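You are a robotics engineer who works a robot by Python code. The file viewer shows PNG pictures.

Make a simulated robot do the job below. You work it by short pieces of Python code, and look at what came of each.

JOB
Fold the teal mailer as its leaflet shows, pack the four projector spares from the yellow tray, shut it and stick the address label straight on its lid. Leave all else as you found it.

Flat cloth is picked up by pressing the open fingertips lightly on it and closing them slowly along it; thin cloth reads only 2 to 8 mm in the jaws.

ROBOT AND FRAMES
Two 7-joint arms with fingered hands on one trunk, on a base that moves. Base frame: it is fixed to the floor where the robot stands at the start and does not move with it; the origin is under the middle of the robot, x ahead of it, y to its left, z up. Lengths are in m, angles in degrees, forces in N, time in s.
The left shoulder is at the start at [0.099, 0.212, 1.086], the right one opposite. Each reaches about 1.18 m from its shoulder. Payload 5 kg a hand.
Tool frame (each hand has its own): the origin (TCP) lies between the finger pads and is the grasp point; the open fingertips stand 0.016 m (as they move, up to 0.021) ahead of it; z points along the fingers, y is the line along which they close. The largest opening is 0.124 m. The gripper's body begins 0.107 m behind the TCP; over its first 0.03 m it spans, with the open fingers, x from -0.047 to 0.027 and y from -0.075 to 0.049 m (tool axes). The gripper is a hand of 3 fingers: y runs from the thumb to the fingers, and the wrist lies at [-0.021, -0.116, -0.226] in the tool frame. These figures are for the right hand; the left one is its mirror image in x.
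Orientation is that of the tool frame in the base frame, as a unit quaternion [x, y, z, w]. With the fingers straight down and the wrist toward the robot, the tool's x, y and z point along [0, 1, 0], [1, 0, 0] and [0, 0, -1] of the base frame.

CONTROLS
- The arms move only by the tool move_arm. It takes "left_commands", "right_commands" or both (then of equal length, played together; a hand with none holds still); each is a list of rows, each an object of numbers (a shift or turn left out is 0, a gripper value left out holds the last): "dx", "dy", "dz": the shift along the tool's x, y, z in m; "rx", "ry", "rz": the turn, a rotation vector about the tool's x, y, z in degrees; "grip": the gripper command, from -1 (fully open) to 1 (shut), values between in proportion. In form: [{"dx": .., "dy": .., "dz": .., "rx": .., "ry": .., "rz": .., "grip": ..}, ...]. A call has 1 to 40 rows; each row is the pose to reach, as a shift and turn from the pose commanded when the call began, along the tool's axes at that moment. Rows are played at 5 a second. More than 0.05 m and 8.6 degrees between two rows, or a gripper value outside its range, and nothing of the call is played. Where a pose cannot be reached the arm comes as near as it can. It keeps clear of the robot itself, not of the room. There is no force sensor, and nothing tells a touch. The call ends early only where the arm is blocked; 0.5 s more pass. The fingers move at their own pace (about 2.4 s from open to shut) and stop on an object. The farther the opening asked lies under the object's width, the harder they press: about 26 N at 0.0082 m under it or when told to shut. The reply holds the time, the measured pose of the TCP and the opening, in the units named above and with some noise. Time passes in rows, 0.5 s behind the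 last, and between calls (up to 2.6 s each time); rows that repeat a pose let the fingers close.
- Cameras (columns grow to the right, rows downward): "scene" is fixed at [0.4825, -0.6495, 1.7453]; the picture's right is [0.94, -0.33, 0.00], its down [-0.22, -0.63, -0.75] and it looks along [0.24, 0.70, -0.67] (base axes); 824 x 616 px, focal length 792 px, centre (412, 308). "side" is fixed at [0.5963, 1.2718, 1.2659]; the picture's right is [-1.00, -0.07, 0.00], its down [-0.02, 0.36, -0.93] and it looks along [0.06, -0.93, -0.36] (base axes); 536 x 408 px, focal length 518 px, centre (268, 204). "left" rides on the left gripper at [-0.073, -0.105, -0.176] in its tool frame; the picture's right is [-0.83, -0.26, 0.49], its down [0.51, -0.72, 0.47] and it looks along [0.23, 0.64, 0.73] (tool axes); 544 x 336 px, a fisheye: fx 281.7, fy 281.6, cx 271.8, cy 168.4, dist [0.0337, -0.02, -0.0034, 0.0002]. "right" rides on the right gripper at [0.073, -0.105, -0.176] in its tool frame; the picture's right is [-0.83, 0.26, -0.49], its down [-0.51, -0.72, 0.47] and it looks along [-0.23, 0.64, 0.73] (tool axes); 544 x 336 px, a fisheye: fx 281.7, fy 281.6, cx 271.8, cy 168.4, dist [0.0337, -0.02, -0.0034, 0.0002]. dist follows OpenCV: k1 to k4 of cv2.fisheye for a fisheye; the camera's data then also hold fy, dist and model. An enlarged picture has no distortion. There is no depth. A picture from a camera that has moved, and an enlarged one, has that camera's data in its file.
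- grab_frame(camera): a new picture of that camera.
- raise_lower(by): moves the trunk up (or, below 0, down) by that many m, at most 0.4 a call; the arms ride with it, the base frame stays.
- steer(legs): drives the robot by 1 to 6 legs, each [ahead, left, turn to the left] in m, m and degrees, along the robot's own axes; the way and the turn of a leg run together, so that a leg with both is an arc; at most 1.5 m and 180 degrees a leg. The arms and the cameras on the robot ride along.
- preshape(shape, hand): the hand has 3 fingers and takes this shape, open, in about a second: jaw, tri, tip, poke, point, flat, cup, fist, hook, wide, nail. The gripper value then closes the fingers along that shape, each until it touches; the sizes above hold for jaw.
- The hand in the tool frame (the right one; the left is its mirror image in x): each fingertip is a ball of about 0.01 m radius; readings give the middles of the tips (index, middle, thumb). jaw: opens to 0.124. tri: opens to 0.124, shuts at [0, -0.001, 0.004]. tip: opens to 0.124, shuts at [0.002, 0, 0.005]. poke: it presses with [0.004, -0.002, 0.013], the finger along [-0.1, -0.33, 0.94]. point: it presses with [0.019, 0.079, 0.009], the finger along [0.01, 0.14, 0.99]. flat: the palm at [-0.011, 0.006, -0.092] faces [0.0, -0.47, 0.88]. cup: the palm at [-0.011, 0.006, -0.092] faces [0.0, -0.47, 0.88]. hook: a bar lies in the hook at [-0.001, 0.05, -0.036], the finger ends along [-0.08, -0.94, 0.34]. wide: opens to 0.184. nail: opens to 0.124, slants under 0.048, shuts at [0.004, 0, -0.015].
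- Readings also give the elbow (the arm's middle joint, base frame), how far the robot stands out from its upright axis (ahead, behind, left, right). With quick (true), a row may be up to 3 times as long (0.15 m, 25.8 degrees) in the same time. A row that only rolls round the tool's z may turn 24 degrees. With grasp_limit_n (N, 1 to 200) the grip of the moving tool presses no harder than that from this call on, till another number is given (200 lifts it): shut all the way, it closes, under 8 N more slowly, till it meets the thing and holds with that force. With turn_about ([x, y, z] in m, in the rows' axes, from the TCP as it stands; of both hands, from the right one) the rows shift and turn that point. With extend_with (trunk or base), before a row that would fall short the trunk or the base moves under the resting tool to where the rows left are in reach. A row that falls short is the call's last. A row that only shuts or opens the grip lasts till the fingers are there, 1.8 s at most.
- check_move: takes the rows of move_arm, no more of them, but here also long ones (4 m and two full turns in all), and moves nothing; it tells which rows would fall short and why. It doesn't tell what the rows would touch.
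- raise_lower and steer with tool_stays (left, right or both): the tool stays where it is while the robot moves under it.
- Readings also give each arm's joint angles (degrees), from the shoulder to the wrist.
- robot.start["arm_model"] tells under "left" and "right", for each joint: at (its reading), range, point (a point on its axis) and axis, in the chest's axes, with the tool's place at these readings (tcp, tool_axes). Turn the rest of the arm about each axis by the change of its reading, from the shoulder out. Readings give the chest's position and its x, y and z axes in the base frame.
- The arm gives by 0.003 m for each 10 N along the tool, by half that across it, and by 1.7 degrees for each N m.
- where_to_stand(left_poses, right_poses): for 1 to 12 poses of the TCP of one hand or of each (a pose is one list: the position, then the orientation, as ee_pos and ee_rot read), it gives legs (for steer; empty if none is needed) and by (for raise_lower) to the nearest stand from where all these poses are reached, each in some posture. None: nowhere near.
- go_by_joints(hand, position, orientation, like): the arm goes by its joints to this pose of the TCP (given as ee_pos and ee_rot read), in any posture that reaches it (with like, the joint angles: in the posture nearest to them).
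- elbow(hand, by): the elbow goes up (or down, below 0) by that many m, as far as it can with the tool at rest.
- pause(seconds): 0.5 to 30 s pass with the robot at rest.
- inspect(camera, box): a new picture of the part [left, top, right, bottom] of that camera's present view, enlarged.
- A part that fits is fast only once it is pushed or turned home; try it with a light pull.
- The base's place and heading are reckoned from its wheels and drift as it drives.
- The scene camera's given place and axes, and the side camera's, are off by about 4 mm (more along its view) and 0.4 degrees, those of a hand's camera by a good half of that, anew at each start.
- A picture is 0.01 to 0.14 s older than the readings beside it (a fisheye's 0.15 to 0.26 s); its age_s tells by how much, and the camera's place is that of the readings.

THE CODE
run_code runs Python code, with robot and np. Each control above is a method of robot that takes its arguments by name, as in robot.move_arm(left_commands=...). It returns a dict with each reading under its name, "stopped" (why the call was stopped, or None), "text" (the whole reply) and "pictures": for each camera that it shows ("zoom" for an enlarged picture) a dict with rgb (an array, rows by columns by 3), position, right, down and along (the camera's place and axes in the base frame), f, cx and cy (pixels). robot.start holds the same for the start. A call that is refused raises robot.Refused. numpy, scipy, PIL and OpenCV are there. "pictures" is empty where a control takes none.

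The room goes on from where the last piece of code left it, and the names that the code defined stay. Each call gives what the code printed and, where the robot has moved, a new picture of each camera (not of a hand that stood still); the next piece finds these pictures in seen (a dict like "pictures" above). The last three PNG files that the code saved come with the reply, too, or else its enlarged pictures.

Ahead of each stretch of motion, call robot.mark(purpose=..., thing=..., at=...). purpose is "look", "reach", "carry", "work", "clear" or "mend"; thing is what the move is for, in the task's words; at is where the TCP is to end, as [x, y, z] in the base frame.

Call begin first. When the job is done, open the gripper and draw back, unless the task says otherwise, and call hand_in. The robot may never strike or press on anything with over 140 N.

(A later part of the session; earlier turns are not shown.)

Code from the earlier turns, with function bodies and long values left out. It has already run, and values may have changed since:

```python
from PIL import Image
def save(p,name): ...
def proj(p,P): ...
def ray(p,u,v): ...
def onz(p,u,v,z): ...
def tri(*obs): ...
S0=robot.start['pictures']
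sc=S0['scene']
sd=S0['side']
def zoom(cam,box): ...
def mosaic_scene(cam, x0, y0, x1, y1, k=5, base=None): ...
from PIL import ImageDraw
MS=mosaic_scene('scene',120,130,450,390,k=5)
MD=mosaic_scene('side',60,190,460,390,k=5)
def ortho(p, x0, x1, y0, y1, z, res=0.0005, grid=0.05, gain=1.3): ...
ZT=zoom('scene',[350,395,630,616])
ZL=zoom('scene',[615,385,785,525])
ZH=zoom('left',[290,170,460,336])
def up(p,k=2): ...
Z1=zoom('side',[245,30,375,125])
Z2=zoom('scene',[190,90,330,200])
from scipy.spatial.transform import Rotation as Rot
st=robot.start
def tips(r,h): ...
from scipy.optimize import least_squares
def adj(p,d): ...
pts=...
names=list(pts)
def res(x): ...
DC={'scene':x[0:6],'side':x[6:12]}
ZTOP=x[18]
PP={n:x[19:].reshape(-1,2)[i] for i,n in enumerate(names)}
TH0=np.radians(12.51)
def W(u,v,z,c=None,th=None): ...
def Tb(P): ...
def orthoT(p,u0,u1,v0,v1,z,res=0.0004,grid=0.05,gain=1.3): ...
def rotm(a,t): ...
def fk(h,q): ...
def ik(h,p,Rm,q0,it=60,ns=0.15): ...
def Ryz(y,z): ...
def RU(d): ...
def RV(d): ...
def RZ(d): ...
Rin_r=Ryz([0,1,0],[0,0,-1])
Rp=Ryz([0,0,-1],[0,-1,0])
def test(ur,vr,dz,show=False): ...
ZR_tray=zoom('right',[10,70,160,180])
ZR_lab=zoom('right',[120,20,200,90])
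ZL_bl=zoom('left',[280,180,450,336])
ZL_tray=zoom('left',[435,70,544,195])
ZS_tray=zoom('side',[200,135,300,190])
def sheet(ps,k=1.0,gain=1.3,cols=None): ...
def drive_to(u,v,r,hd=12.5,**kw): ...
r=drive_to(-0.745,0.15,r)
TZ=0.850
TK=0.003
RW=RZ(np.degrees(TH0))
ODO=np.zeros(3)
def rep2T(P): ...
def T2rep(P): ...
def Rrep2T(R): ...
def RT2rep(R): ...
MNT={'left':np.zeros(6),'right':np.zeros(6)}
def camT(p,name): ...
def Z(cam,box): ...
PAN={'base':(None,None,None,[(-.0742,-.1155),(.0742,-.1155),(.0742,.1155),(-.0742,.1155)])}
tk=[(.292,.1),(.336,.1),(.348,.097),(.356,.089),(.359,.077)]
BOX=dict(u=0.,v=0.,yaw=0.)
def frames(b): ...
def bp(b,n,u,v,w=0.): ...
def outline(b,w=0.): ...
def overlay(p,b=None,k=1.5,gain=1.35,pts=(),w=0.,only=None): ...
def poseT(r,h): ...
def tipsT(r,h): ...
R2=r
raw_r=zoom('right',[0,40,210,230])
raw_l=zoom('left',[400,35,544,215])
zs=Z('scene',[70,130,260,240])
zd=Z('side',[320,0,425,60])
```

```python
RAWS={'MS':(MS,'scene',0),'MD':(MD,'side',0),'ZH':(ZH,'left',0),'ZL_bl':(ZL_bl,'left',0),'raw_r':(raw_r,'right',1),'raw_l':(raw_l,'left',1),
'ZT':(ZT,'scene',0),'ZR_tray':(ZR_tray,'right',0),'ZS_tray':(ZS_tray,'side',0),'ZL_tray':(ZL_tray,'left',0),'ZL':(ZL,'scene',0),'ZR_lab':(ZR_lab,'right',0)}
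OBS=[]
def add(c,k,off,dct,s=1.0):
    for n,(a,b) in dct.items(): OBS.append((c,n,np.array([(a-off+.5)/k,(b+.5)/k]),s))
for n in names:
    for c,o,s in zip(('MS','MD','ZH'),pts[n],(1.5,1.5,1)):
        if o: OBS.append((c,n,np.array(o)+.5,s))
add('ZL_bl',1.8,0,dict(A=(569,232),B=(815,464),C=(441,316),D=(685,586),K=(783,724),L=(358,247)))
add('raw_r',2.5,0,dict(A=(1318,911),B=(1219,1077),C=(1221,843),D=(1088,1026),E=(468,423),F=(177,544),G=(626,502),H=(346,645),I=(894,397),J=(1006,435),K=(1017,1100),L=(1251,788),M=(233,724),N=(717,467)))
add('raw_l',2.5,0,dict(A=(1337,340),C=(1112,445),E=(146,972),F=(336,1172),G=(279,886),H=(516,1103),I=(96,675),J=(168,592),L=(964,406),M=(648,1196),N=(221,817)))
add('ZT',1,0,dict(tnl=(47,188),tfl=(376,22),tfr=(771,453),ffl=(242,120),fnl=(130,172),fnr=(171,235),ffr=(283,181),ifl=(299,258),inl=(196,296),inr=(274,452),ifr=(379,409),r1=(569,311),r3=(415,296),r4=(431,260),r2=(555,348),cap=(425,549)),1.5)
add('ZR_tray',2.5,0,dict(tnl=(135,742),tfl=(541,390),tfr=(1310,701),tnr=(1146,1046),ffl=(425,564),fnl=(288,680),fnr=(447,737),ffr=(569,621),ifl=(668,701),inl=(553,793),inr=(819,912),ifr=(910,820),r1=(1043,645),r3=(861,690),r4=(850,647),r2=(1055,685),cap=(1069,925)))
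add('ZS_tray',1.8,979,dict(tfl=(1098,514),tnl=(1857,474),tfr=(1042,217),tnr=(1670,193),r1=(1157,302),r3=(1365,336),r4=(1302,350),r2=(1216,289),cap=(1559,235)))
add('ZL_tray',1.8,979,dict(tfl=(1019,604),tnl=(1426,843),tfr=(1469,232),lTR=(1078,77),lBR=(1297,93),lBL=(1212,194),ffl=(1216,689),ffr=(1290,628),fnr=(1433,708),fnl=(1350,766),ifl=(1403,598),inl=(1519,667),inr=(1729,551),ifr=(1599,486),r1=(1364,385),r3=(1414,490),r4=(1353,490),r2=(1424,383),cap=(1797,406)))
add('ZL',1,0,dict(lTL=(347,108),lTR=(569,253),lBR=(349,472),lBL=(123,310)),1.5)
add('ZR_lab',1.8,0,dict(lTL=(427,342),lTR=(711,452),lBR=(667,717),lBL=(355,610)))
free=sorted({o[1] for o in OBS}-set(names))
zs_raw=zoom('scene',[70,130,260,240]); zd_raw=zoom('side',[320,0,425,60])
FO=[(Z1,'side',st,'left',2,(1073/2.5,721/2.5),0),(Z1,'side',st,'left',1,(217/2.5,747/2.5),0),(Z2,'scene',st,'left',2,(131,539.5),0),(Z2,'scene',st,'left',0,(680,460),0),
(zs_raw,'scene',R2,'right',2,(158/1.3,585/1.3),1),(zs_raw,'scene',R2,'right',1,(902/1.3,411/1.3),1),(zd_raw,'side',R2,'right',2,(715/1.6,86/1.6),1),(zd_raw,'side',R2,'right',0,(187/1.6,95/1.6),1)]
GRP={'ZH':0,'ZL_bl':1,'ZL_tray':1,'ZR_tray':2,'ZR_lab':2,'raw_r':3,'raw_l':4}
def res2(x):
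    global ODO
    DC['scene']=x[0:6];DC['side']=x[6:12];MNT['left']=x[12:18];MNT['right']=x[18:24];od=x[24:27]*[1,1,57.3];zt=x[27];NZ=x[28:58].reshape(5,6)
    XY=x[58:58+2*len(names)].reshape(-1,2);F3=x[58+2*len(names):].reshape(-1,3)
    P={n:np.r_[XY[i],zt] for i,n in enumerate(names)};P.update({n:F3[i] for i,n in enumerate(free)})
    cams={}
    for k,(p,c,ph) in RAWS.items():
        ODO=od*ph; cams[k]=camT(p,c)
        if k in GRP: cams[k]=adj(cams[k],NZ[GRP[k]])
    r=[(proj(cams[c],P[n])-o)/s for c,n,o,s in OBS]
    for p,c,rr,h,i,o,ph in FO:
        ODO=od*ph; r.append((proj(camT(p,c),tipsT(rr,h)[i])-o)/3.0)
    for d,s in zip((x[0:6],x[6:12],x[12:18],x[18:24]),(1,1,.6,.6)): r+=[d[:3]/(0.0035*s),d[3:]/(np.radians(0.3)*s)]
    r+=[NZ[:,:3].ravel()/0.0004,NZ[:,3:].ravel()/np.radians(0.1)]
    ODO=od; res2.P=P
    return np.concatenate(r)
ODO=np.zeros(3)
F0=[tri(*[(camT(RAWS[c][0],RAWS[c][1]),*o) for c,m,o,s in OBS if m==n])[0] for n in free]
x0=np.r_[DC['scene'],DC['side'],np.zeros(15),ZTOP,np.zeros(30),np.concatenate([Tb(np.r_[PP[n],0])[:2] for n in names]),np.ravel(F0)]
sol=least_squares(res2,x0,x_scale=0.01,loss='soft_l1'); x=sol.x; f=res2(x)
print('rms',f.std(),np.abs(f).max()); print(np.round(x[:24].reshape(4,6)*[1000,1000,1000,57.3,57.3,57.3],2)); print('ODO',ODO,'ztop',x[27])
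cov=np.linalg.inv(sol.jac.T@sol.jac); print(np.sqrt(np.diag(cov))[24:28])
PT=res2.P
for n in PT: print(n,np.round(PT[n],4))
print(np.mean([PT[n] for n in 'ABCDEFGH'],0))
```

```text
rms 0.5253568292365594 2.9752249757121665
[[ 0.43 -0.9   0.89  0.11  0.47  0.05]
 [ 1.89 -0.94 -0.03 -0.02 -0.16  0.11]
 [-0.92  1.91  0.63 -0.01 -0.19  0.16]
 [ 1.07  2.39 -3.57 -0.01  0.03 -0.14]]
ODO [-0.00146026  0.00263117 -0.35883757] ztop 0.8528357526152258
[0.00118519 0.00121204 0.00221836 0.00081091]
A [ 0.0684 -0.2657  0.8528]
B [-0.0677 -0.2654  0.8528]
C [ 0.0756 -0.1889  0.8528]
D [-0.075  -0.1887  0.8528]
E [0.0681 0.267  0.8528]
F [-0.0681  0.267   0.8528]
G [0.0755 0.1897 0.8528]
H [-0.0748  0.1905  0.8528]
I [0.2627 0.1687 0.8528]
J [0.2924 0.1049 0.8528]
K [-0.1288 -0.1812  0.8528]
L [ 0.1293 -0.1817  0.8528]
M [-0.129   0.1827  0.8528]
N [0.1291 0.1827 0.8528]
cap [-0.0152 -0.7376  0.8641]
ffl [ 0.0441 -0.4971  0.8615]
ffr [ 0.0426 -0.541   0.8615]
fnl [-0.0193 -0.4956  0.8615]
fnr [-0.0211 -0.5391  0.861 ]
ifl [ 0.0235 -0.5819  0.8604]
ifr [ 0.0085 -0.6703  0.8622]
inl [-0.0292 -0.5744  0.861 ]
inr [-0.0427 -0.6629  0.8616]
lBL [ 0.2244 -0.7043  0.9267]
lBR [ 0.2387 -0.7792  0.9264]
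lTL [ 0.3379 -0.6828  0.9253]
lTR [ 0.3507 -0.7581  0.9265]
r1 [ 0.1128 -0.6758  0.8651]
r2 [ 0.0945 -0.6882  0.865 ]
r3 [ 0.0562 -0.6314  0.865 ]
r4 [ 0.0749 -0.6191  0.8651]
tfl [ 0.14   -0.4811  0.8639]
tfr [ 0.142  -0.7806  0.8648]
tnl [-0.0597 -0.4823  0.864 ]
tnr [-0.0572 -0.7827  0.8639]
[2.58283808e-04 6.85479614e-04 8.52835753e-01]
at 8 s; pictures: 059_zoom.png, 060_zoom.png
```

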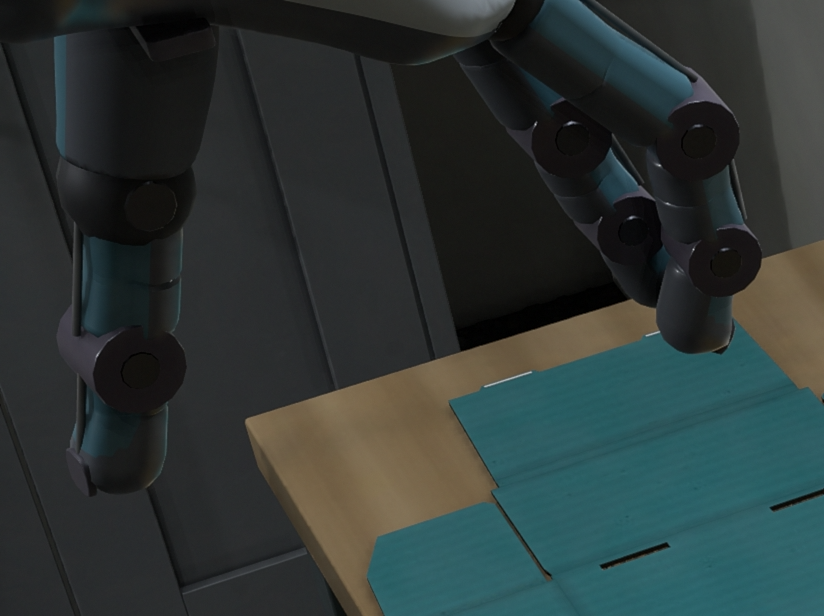

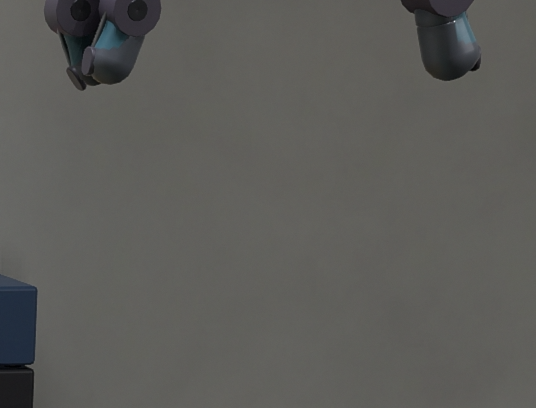

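```python
BOX=dict(u=0.0003,v=0.0007,yaw=0.)
LAST=R2
CMD={h:poseT(R2,h) for h in('left','right')}; GRIP={'left':-1.,'right':-1.}
def slerp(Ra,Rb,s): return Rot.from_rotvec(Rot.from_matrix(Rb@Ra.T).as_rotvec()*s).as_matrix()@Ra
def ang(Ra,Rb): return np.degrees(Rot.from_matrix(Rb@Ra.T).magnitude())
def seg(a,b,lin=0.035,rot=7.5,n=None):
    n=n or max(1,int(np.ceil(max(np.linalg.norm(b[0]-a[0])/lin,ang(a[1],b[1])/rot)-1e-6)))
    return [(a[0]+(b[0]-a[0])*s,slerp(a[1],b[1],s),a[2]+(b[2]-a[2])*s) for s in np.arange(1,n+1)/n]
def cur(h): return (CMD[h][0],CMD[h][1],GRIP[h])
def path(start,wps,lin=0.035,rot=7.5):
    out=[];a=start
    for w in wps:
        b=(np.array(w[0],float),w[1] if w[1] is not None else a[1],w[2] if w[2] is not None else a[2])
        out+=seg(a,b,w[3] if len(w)>3 else lin,rot);a=b
    return out
def smooth(start,P,it=2,keep=1):
    for _ in range(it):
        Q=[start]+P; N=[]
        for i in range(1,len(Q)):
            if i>=len(Q)-keep: N.append(Q[i]); continue
            a,b,c=Q[i-1],Q[i],Q[i+1]
            N.append(((a[0]+2*b[0]+c[0])/4,slerp(b[1],slerp(a[1],c[1],.5),.5),b[2]))
        P=N
    return P
def torows(h,P,frm=None):
    p0,R0=frm or CMD[h]; rows=[]
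    for p,R,g in P:
        d=R0.T@(p-p0); rv=np.degrees(Rot.from_matrix(R0.T@R).as_rotvec())
        rows.append(dict(dx=float(d[0]),dy=float(d[1]),dz=float(d[2]),rx=float(rv[0]),ry=float(rv[1]),rz=float(rv[2]),grip=float(np.clip(g,-1,1))))
    return rows
def report(r,hs=('left','right')):
    for h in hs:
        p,R=poseT(r,h); e=p-CMD[h][0]; er=np.degrees(Rot.from_matrix(R@CMD[h][1].T).as_rotvec())
        print(h,'at',np.round(p,4),'err mm',np.round(e*1000,1),'deg',np.round(er,1),'w',r[h+'_width'],'q',np.round(r[h+'_joint angles']).astype(int).tolist())
def stretch(P,start,n):
    Q=[start]+P; out=[]
    for s in np.arange(1,n+1)/n*len(P):
        i=min(int(np.floor(s-1e-9)),len(P)-1); t=s-i; a,b=Q[i],Q[i+1]
        out.append((a[0]+(b[0]-a[0])*t,slerp(a[1],b[1],t),a[2]+(b[2]-a[2])*t))
    return out
def play(left=None,right=None,quiet=False,**kw):
    global LAST
    S={h:P for h,P in(('left',left),('right',right)) if P}
    n=max(len(P) for P in S.values())
    for h in S:
        if len(S[h])<n: S[h]=stretch(S[h],cur(h),n)
    k=int(np.ceil(n/40)); m=int(np.ceil(n/k))
    for i in range(0,n,m):
        r=robot.move_arm(**{h+'_commands':torows(h,P[i:i+m]) for h,P in S.items()},**kw); LAST=r
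        for h,P in S.items():
            e=P[i:i+m][-1]; CMD[h]=(e[0],e[1]); GRIP[h]=e[2]
        if r['stopped']:
            print('STOPPED',r['stopped']); print(r['text']); report(r,S); raise RuntimeError('stopped')
    if not quiet: report(r); print('t',r['t'],'chest',np.round(Tb(r['chest position']),3))
    return r
def check(left=None,right=None):
    S={h:P for h,P in(('left',left),('right',right)) if P}
    n=max(len(P) for P in S.values()); m=min(n,40)
    S={h:stretch(P,cur(h),m) for h,P in S.items()}
    print('check',n,robot.check_move(**{h+'_commands':torows(h,P) for h,P in S.items()})['text'])
def chestT(r): return rep2T(r['chest position']),Rrep2T(np.array(r['chest axes']).T)
def armT(h,q,r):
    c,Rc_=chestT(r); x,R,P,A=fk(h,np.radians(q)); return Rc_@x+c,Rc_@R,P@Rc_.T+c
def ikT(h,p,R,q,r,it=60):
    c,Rc_=chestT(r); q,e,mg,P=ik(h,Rc_.T@(p-c),Rc_.T@R,np.radians(q),it=it); return np.degrees(q),e,mg
def gj(h,p,R,like):
    global LAST
    r=robot.go_by_joints(hand=h,position=[float(a) for a in T2rep(p)],orientation=[float(a) for a in Rot.from_matrix(RT2rep(R)).as_quat()],like=[float(a) for a in like])
    LAST=r; CMD[h]=(np.array(p,float),R); print(r['stopped']); report(r,(h,)); return r
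def mark(purpose,thing,p): robot.mark(purpose=purpose,thing=thing,at=[float(round(a,3)) for a in T2rep(np.array(p,float))])
pR=np.array([0.02,0,1.0]); RR=RV(-25)@Rin_r
q,e,mg=ikT('right',pR,RR,[80,39,-49,94,71,-55,-65],R2); print(q,e,mg)
q0=np.array(R2['right_joint angles'])
for s in np.linspace(0,1,9):
    p,R,P=armT('right',q0+(q-q0)*s,R2); print(np.round(p,2),np.round(P[5],2),np.round(P[3],2))
check(right=path(cur('right'),[(pR,RR,None)]))
```

```text
[ 74.96958997  47.25922259 -51.99521169 100.95682675  81.80272682
 -62.00540183 -56.78569608] 4.712638083137439e-16 43.04317325025625
[-0.19 -0.32  1.26] [-0.31 -0.34  1.48] [-0.69 -0.53  1.37]
[-0.16 -0.19  1.28] [-0.28 -0.35  1.45] [-0.66 -0.54  1.32]
[-0.13 -0.12  1.36] [-0.24 -0.35  1.41] [-0.62 -0.53  1.28]
[-0.07 -0.13  1.44] [-0.2  -0.33  1.37] [-0.58 -0.52  1.25]
[ 0.02 -0.18  1.45] [-0.17 -0.31  1.33] [-0.54 -0.51  1.21]
[ 0.1  -0.21  1.37] [-0.13 -0.27  1.3 ] [-0.51 -0.49  1.18]
[ 0.14 -0.19  1.23] [-0.1  -0.23  1.27] [-0.47 -0.46  1.16]
[ 0.12 -0.1   1.09] [-0.08 -0.18  1.24] [-0.43 -0.43  1.14]
[ 0.02 -0.    1.  ] [-0.06 -0.12  1.21] [-0.39 -0.39  1.12]
check 14 right hand would fall short: row 6, 7, 8, 9, 10, 11, 12, 13, 14 (row 6: joint 7 at its end (1 is at the shoulder); short by 0.004 m and 1.0 degrees; another posture of the arm reaches the last pose; with extend_with the robot looks for a place from which the rows are in reach)
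right fingertips at the last pose, as now bent (base frame): [[0.58, 0.565, 0.993], [0.602, 0.571, 1.003], [0.619, 0.427, 0.999]]
at 8 s; pictures: scene, side
```

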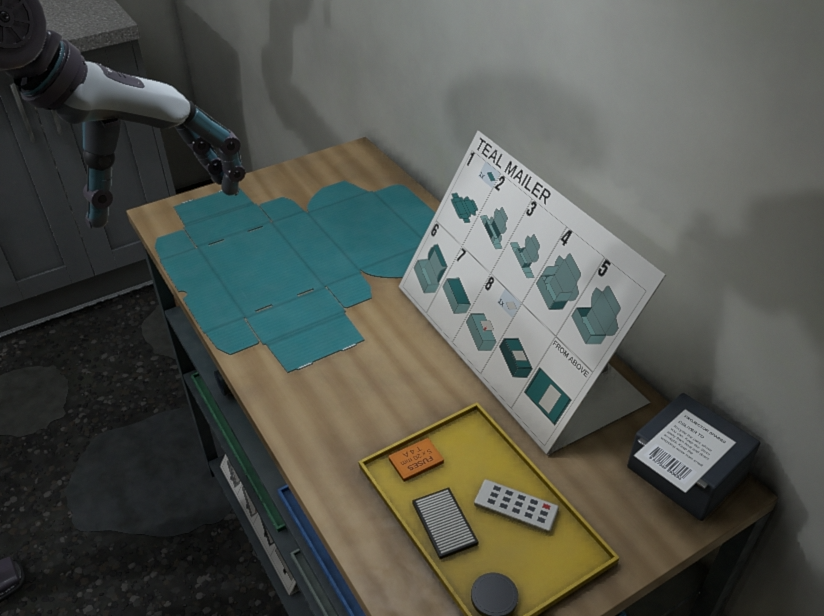

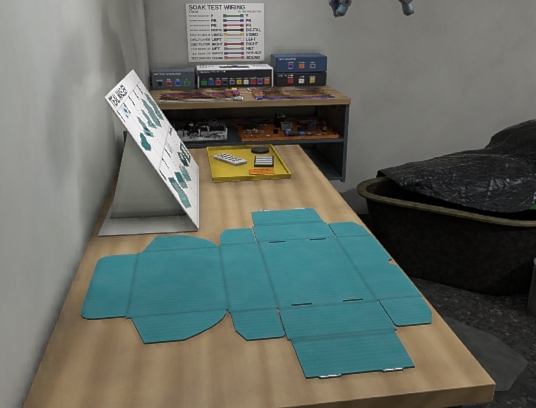

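```python
LEAF=tri((camT(sc,'scene'),477.5,130.5),(camT(sd,'side'),104.5,97.5)); print(LEAF)
pR=np.array([-0.01,0,0.98]); RR=RV(-35)@Rin_r
q,e,mg=ikT('right',pR,RR,[75,47,-52,100,80,-62,-57],R2); print(q,e,mg)
mark('reach','teal mailer',[0.02,0,0.86])
try:
    r=gj('right',pR,RR,q)
    r=robot.preshape(shape='wide',hand='right'); LAST=r; print(r['text'])
except robot.Refused as ex: print('refused',ex)
```

```text
(array([ 0.33205679, -0.18717023,  1.11577516]), [0.0001, 0.0001])
[ 68.38256687  52.36375941 -51.87728976 110.60209119  72.30634224
 -51.48114268 -55.1095187 ] 1.0036219553214016e-15 33.39790881446181
None
right at [-9.900e-03 -2.000e-04  9.806e-01] err mm [ 0.1 -0.2  0.6] deg [-0.  -0.1 -0.2] w 0.124 q [67, 52, -50, 111, 72, -52, -55]
t: 14.6
left_ee_pos: [0.313, 0.9692, 1.3369]
left_ee_rot: [0.621, 0.783, 0.001, -0.001]
left_width: 0.1236
left_shape: jaw
left_fingertips: [[-0.0091, 0.0707, 0.0046], [0.016, 0.0702, 0.0049], [-0.0003, -0.0721, 0.0017]]
left_joint angles: [86.5, 60.5, -20.9, 119.7, 72.0, -111.8, 38.9]
left_elbow: [-0.0357, 1.1499, 1.2328]
right_ee_pos: [0.5727, 0.49, 0.9808]
right_ee_rot: [-0.106, 0.948, 0.032, 0.299]
right_width: 0.1819
right_shape: wide
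right_fingertips: [[0.0096, 0.1001, -0.0179], [-0.0157, 0.098, -0.0155], [0.0019, -0.1033, -0.0181]]
right_joint angles: [67.5, 52.0, -50.4, 110.6, 72.0, -52.3, -55.5]
right_elbow: [0.2446, -0.0083, 1.1044]
trunk travel left (down, up): [-0.493, 0.07]
robot x, y, heading: [-0.1762, 0.4792, 13.2]
stands out: [0.752, 0.26, 0.718, 0.667]
chest position: [-0.1444, 0.4855, 1.3117]
chest axes: [[0.9111, 0.214, -0.3523], [-0.2287, 0.9735, 0.0], [0.343, 0.0806, 0.9359]]
at 15 s; pictures: scene, right, side
```

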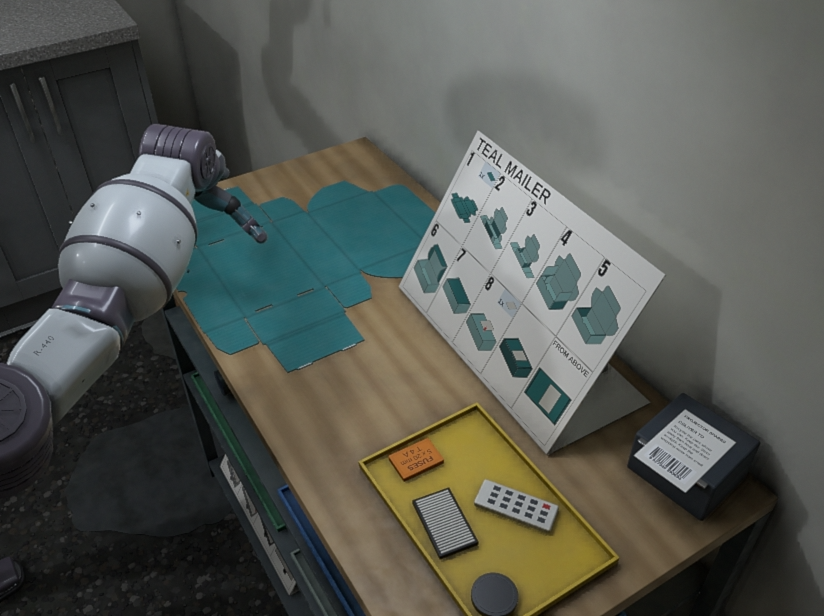

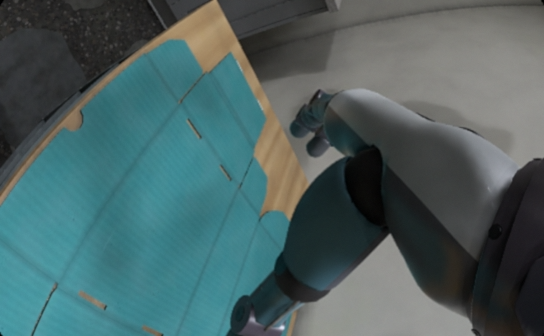

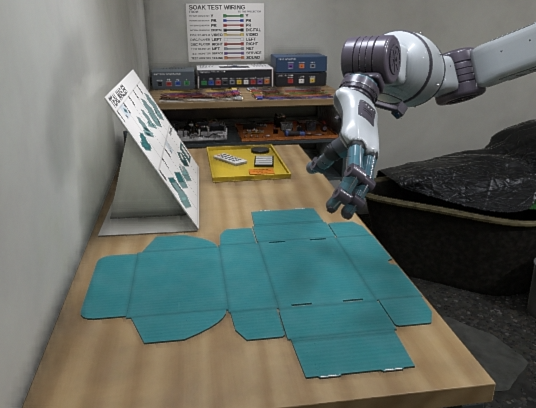

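```python
p,R,P=armT('right',r['right_joint angles'],r); pm,Rm=poseT(r,'right'); print(p-pm, np.round((P-pm)@Rm,3))
zs=Z('scene',[0,100,330,440]); zd=Z('side',[290,10,536,230])
tp=[np.r_[t,rad] for t,rad in zip(tipsT(r,'right'),(.01,.01,.011))]
camp=pm+Rm@[0.073,-0.105,-0.176]
PP_=[np.r_[P[4],.05],np.r_[P[5],.04],np.r_[P[6],.01],np.r_[camp,.015]]+tp
overlay(zs,None,1.5,pts=PP_).save('a.png'); overlay(zd,None,2.3,pts=PP_).save('b.png')
overlay(Z('right',[0,0,330,336]),BOX,2,w=0.0015,pts=tp).save('c.png')
```

```text
[-9.49579529e-04  4.60075223e-04 -3.51518354e-05] [[ 0.372  0.025 -0.656]
 [ 0.371 -0.059 -0.655]
 [ 0.353 -0.171 -0.568]
 [ 0.282 -0.416 -0.348]
 [ 0.176 -0.334 -0.291]
 [-0.02  -0.116 -0.226]
 [-0.02  -0.082 -0.182]]
at 15 s; pictures: a.png, b.png, c.png
```

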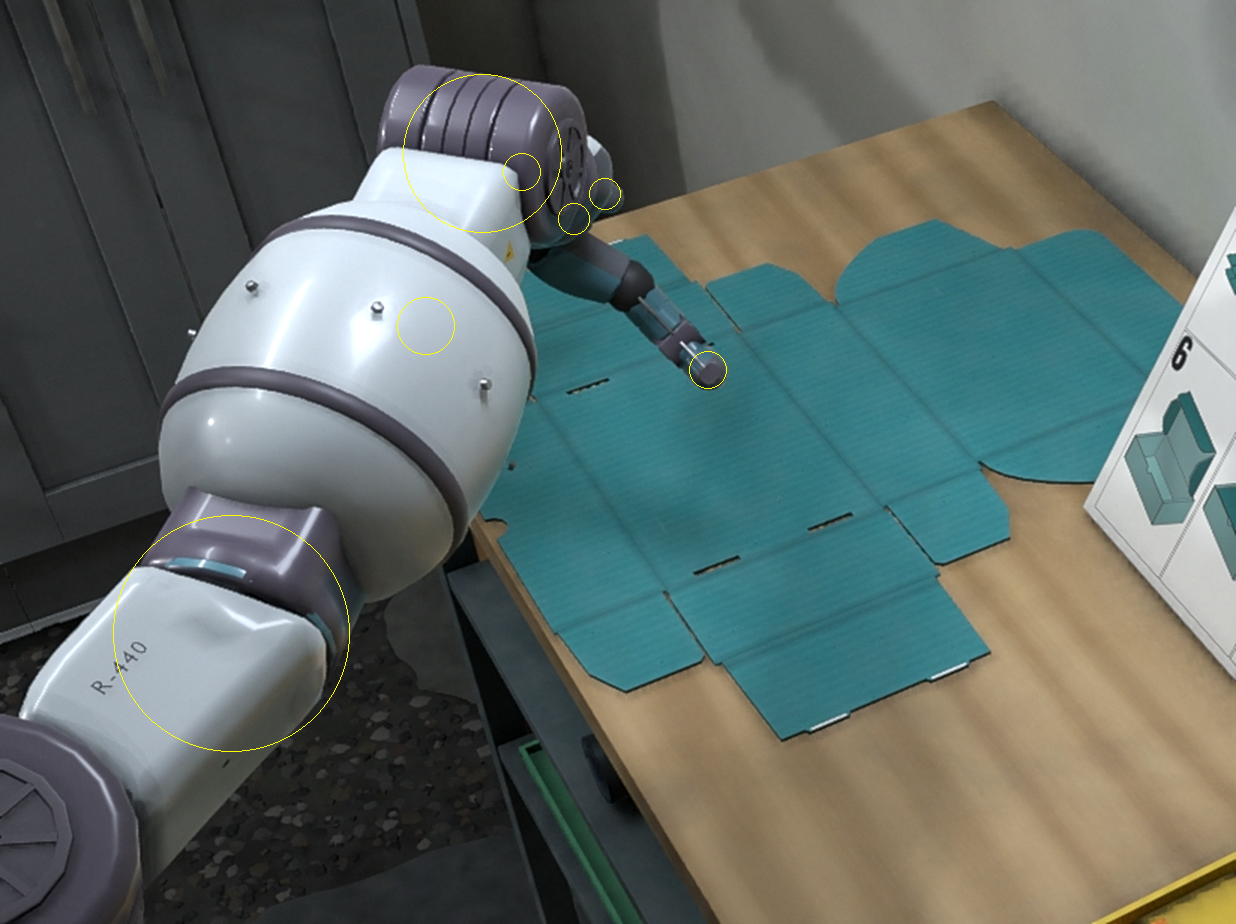

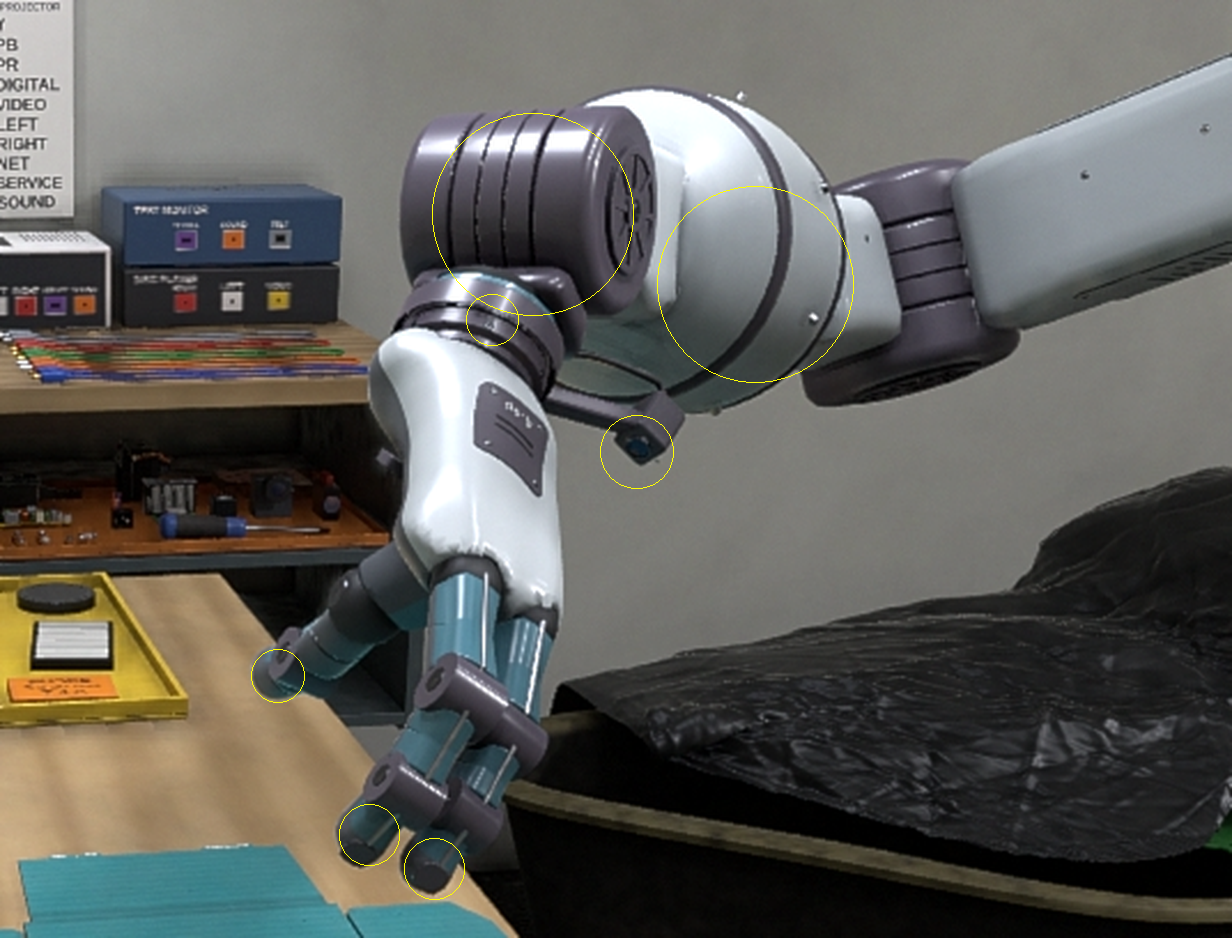

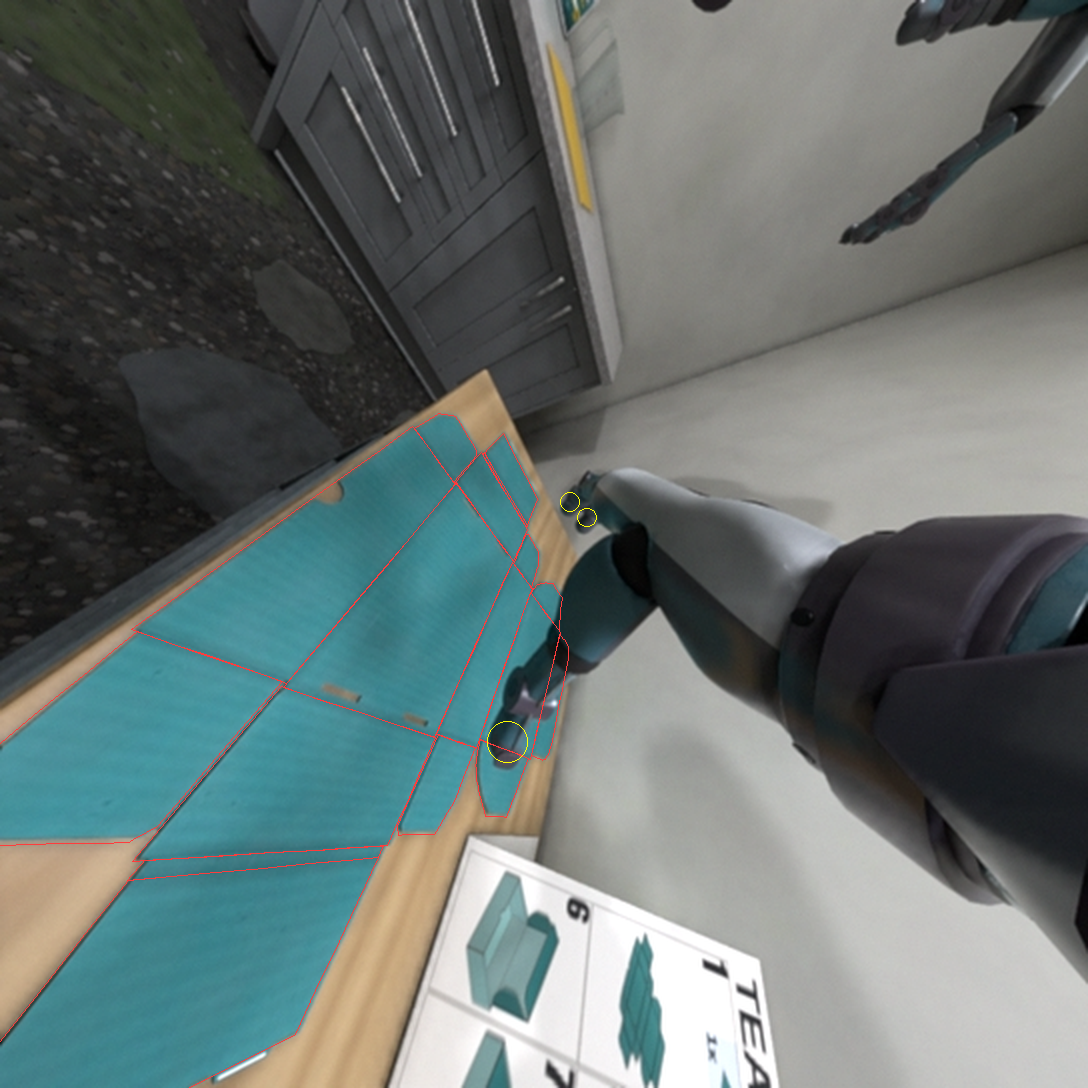

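```python
RAD=np.array([0.010,0.010,0.011])
def presspose(R,tp,uv,ztop,i=0,j=2):
    tp=np.array(tp)
    for _ in range(4):
        w=tp@R.T; d=w[i]-w[j]; dz=(w[i][2]-RAD[i])-(w[j][2]-RAD[j]); hd=np.array([d[0],d[1],0]);L=np.linalg.norm(hd)
        R=rotm(np.cross([0,0,1],hd/L),dz/L)@R
    w=tp@R.T; m=(w[i]+w[j])/2
    return np.array([uv[0]-m[0],uv[1]-m[1],ztop-(w[i][2]-RAD[i])]),R
TW_R=np.array(LAST['right_fingertips'])
pp,Rpp=presspose(RV(-40)@Rin_r,TW_R,(0.012,0),0.8528); print(pp,np.round(pp+TW_R@Rpp.T,4))
P=path(cur('right'),[(pp+[0,0,0.015],Rpp,None,0.03),(pp+[0,0,-0.0025],Rpp,None,0.006)])
r=play(right=P); print(np.round(tipsT(r,'right'),4)); print(np.round(np.array(r['right_fingertips'])-TW_R,4))
```

```text
[0.02796917 0.00180313 0.85323239] [[ 0.0091  0.1017  0.8628]
 [ 0.03    0.0993  0.8772]
 [ 0.0149 -0.1017  0.8638]]
left at [-0.1561  0.5249  1.3368] err mm [-1.5  1.6 -0.9] deg [-0.  -0.2 -0. ] w 0.1236 q [86, 60, -21, 120, 72, -112, 39]
right at [0.0282 0.0029 0.8506] err mm [ 0.2  1.1 -0.1] deg [ 0.1 -0.2  0.1] w 0.1837 q [60, 47, -54, 99, 69, -38, -68]
t 16.4 chest [-0.708  0.148  1.314]
[[ 0.0097  0.1039  0.8619]
 [ 0.0285  0.1045  0.8764]
 [ 0.0156 -0.0999  0.8632]]
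[[-0.0014  0.0012 -0.0009]
 [ 0.0002  0.0042 -0.0022]
 [-0.0018  0.0009 -0.0015]]
at 16 s; pictures: scene, right, side
```

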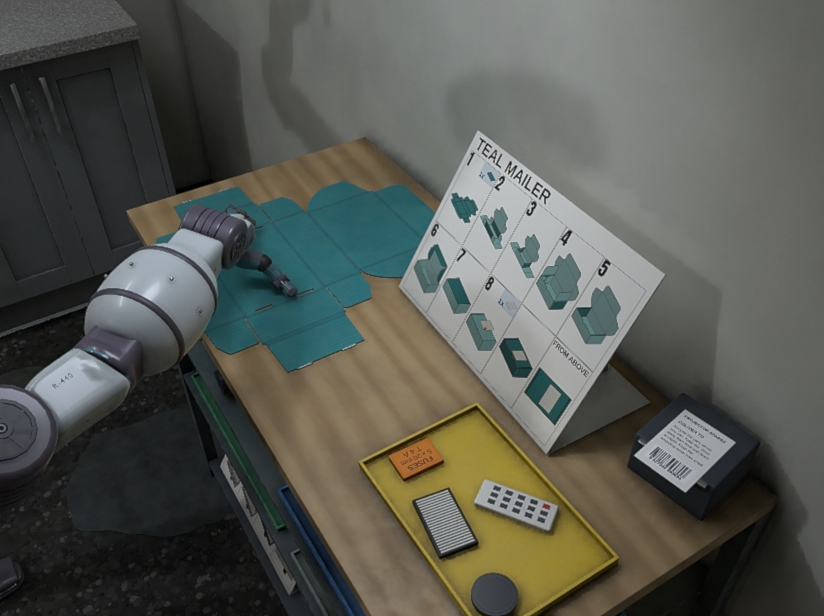

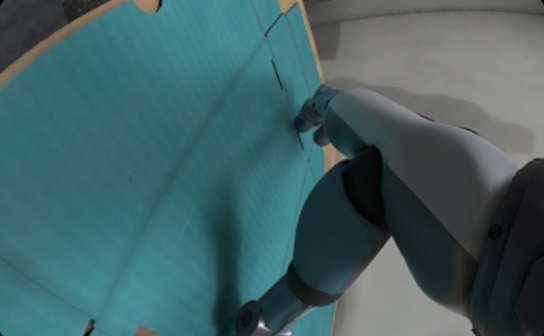

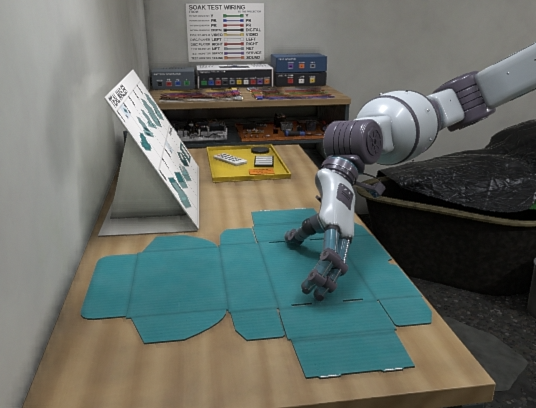

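```python
SL=np.array([-0.10,0.165,0]); pp0=CMD['right'][0].copy()
pL=np.array([0.13,0.43,0.87])
PL=path(cur('left'),[(pL,Rp,-0.1)],lin=0.04,rot=8); print(len(PL))
check(left=PL)
PR=path(cur('right'),[(pp0+SL*0.35,None,None)],lin=0.009)
mark('work','teal mailer',pp0+SL)
r=play(left=PL[:len(PR)],right=PR); print(np.round(tipsT(r,'right'),4))
b=dict(BOX,u=BOX['u']+SL[0]*.35,v=BOX['v']+SL[1]*.35)
overlay(Z('side',[70,170,536,408]),b,2.5,w=0.0015).save('a.png')
```

```text
15
check 15 every row is in reach
left fingertips at the last pose, as now bent (base frame): [[0.622, 0.939, 0.798], [0.598, 0.932, 0.798], [0.613, 0.939, 0.941]]
left at [-0.0048  0.4748  1.088 ] err mm [-2.   1.2 -0.3] deg [-0.1  0.4  0.1] w 0.0937 q [76, 51, -37, 87, 84, -98, 72]
right at [-0.0066  0.0597  0.85  ] err mm [ 0.4  0.2 -0.7] deg [ 0.  -0.1  0. ] w 0.1837 q [58, 45, -54, 105, 57, -40, -56]
t 18.4 chest [-0.709  0.15   1.313]
[[-0.025   0.1608  0.8612]
 [-0.0062  0.1614  0.8756]
 [-0.0193 -0.043   0.8628]]
at 18 s; pictures: scene, right, left, side, a.png
```

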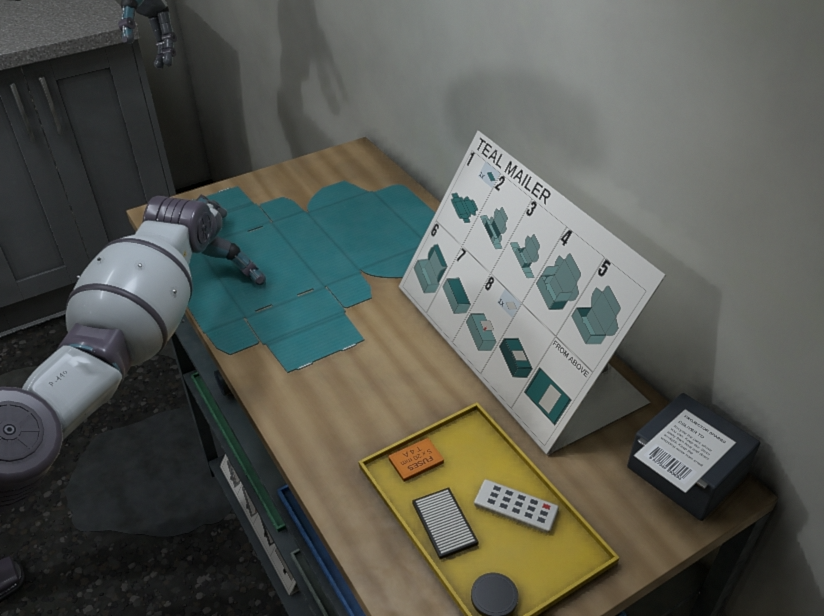

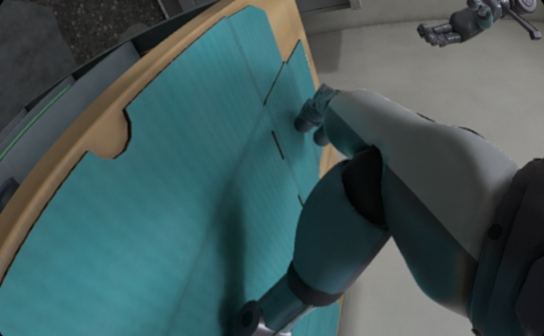

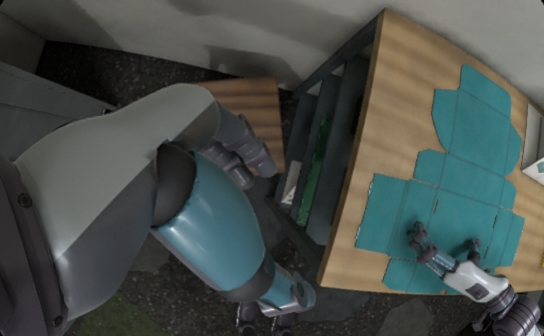

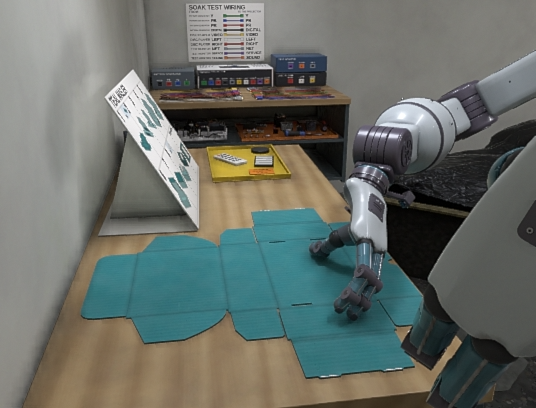

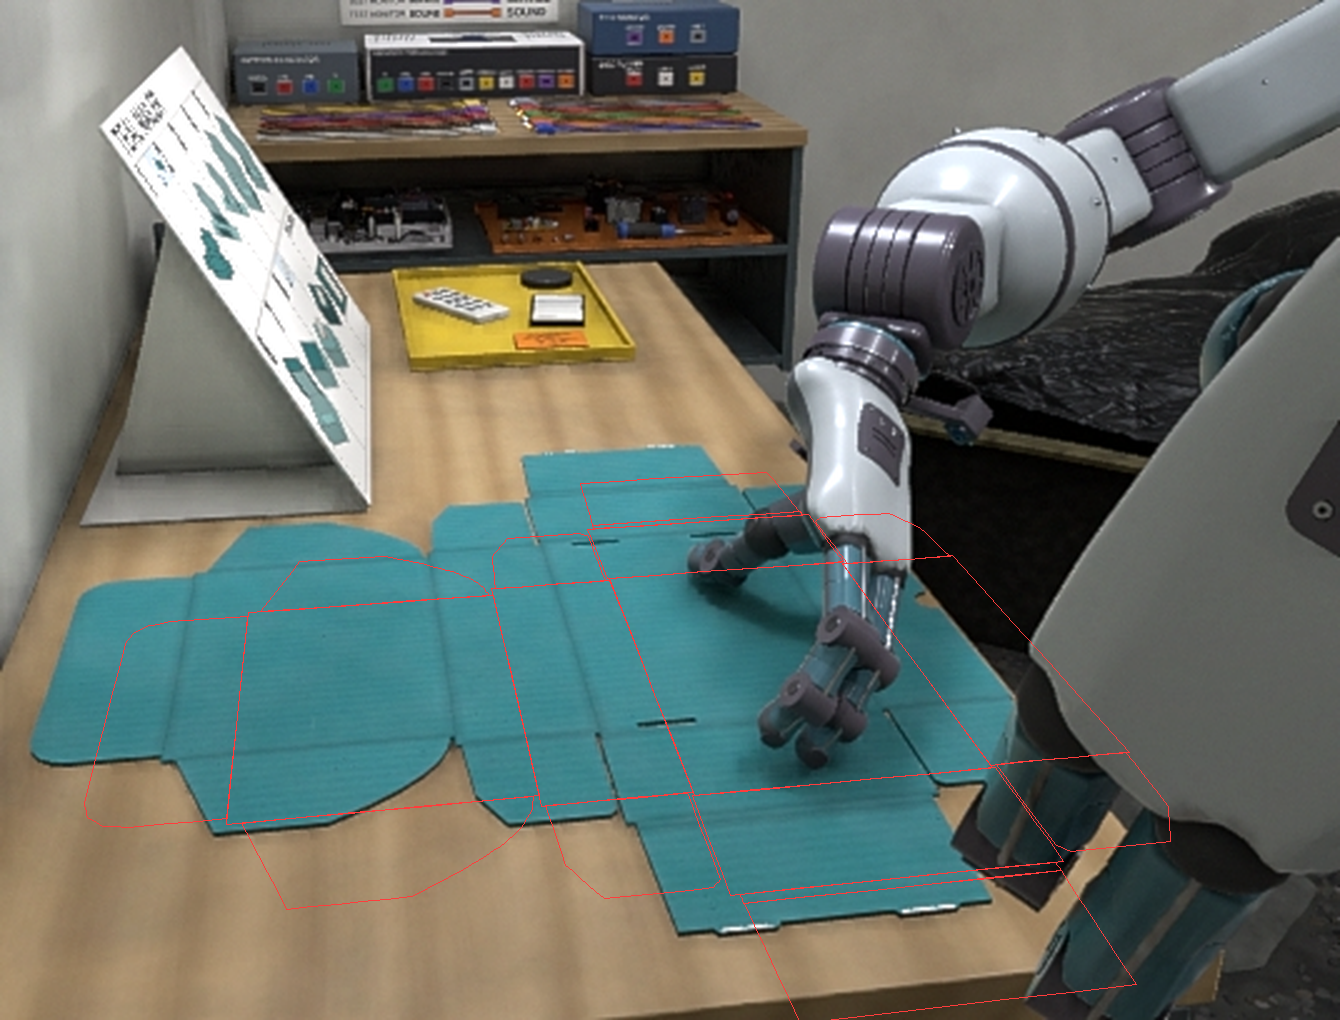

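```python
print(r['right_fingertips'],TW_R.tolist())
tp=[np.r_[t,rad] for t,rad in zip(tipsT(r,'right'),RAD)]
def zat(cam,P,half=30,ref=None):
    base=camT(robot.grab_frame(camera=cam)['pictures'][cam],cam) if cam in MNT else camT(S0[cam],cam)
    H,Wd=base['rgb'].shape[:2]; c=proj(base,P); hx=half; hy=half if cam in MNT else half*H/Wd
    x0=np.clip(c[0]-hx,0,Wd-2*hx); y0=np.clip(c[1]-hy,0,H-2*hy)
    return Z(cam,[x0,y0,x0+2*hx,y0+2*hy])
sheet([overlay(zat('side',tp[0][:3],45),BOX,1.6,pts=tp,w=.0015),overlay(zat('side',tp[2][:3],45),BOX,1.6,pts=tp,w=.0015)]).save('a.png')
sheet([overlay(zat('right',tp[0][:3],45),BOX,1.5,pts=tp,w=.0015),overlay(zat('scene',tp[2][:3],70),BOX,1.2,pts=tp,w=.0015)]).save('b.png')
```

```text
[[0.0082, 0.1013, -0.0188], [-0.0155, 0.1022, -0.0177], [0.0001, -0.1024, -0.0196]] [[0.0096, 0.1001, -0.0179], [-0.0157, 0.098, -0.0155], [0.0019, -0.1033, -0.0181]]
at 18 s; pictures: a.png, b.png
```

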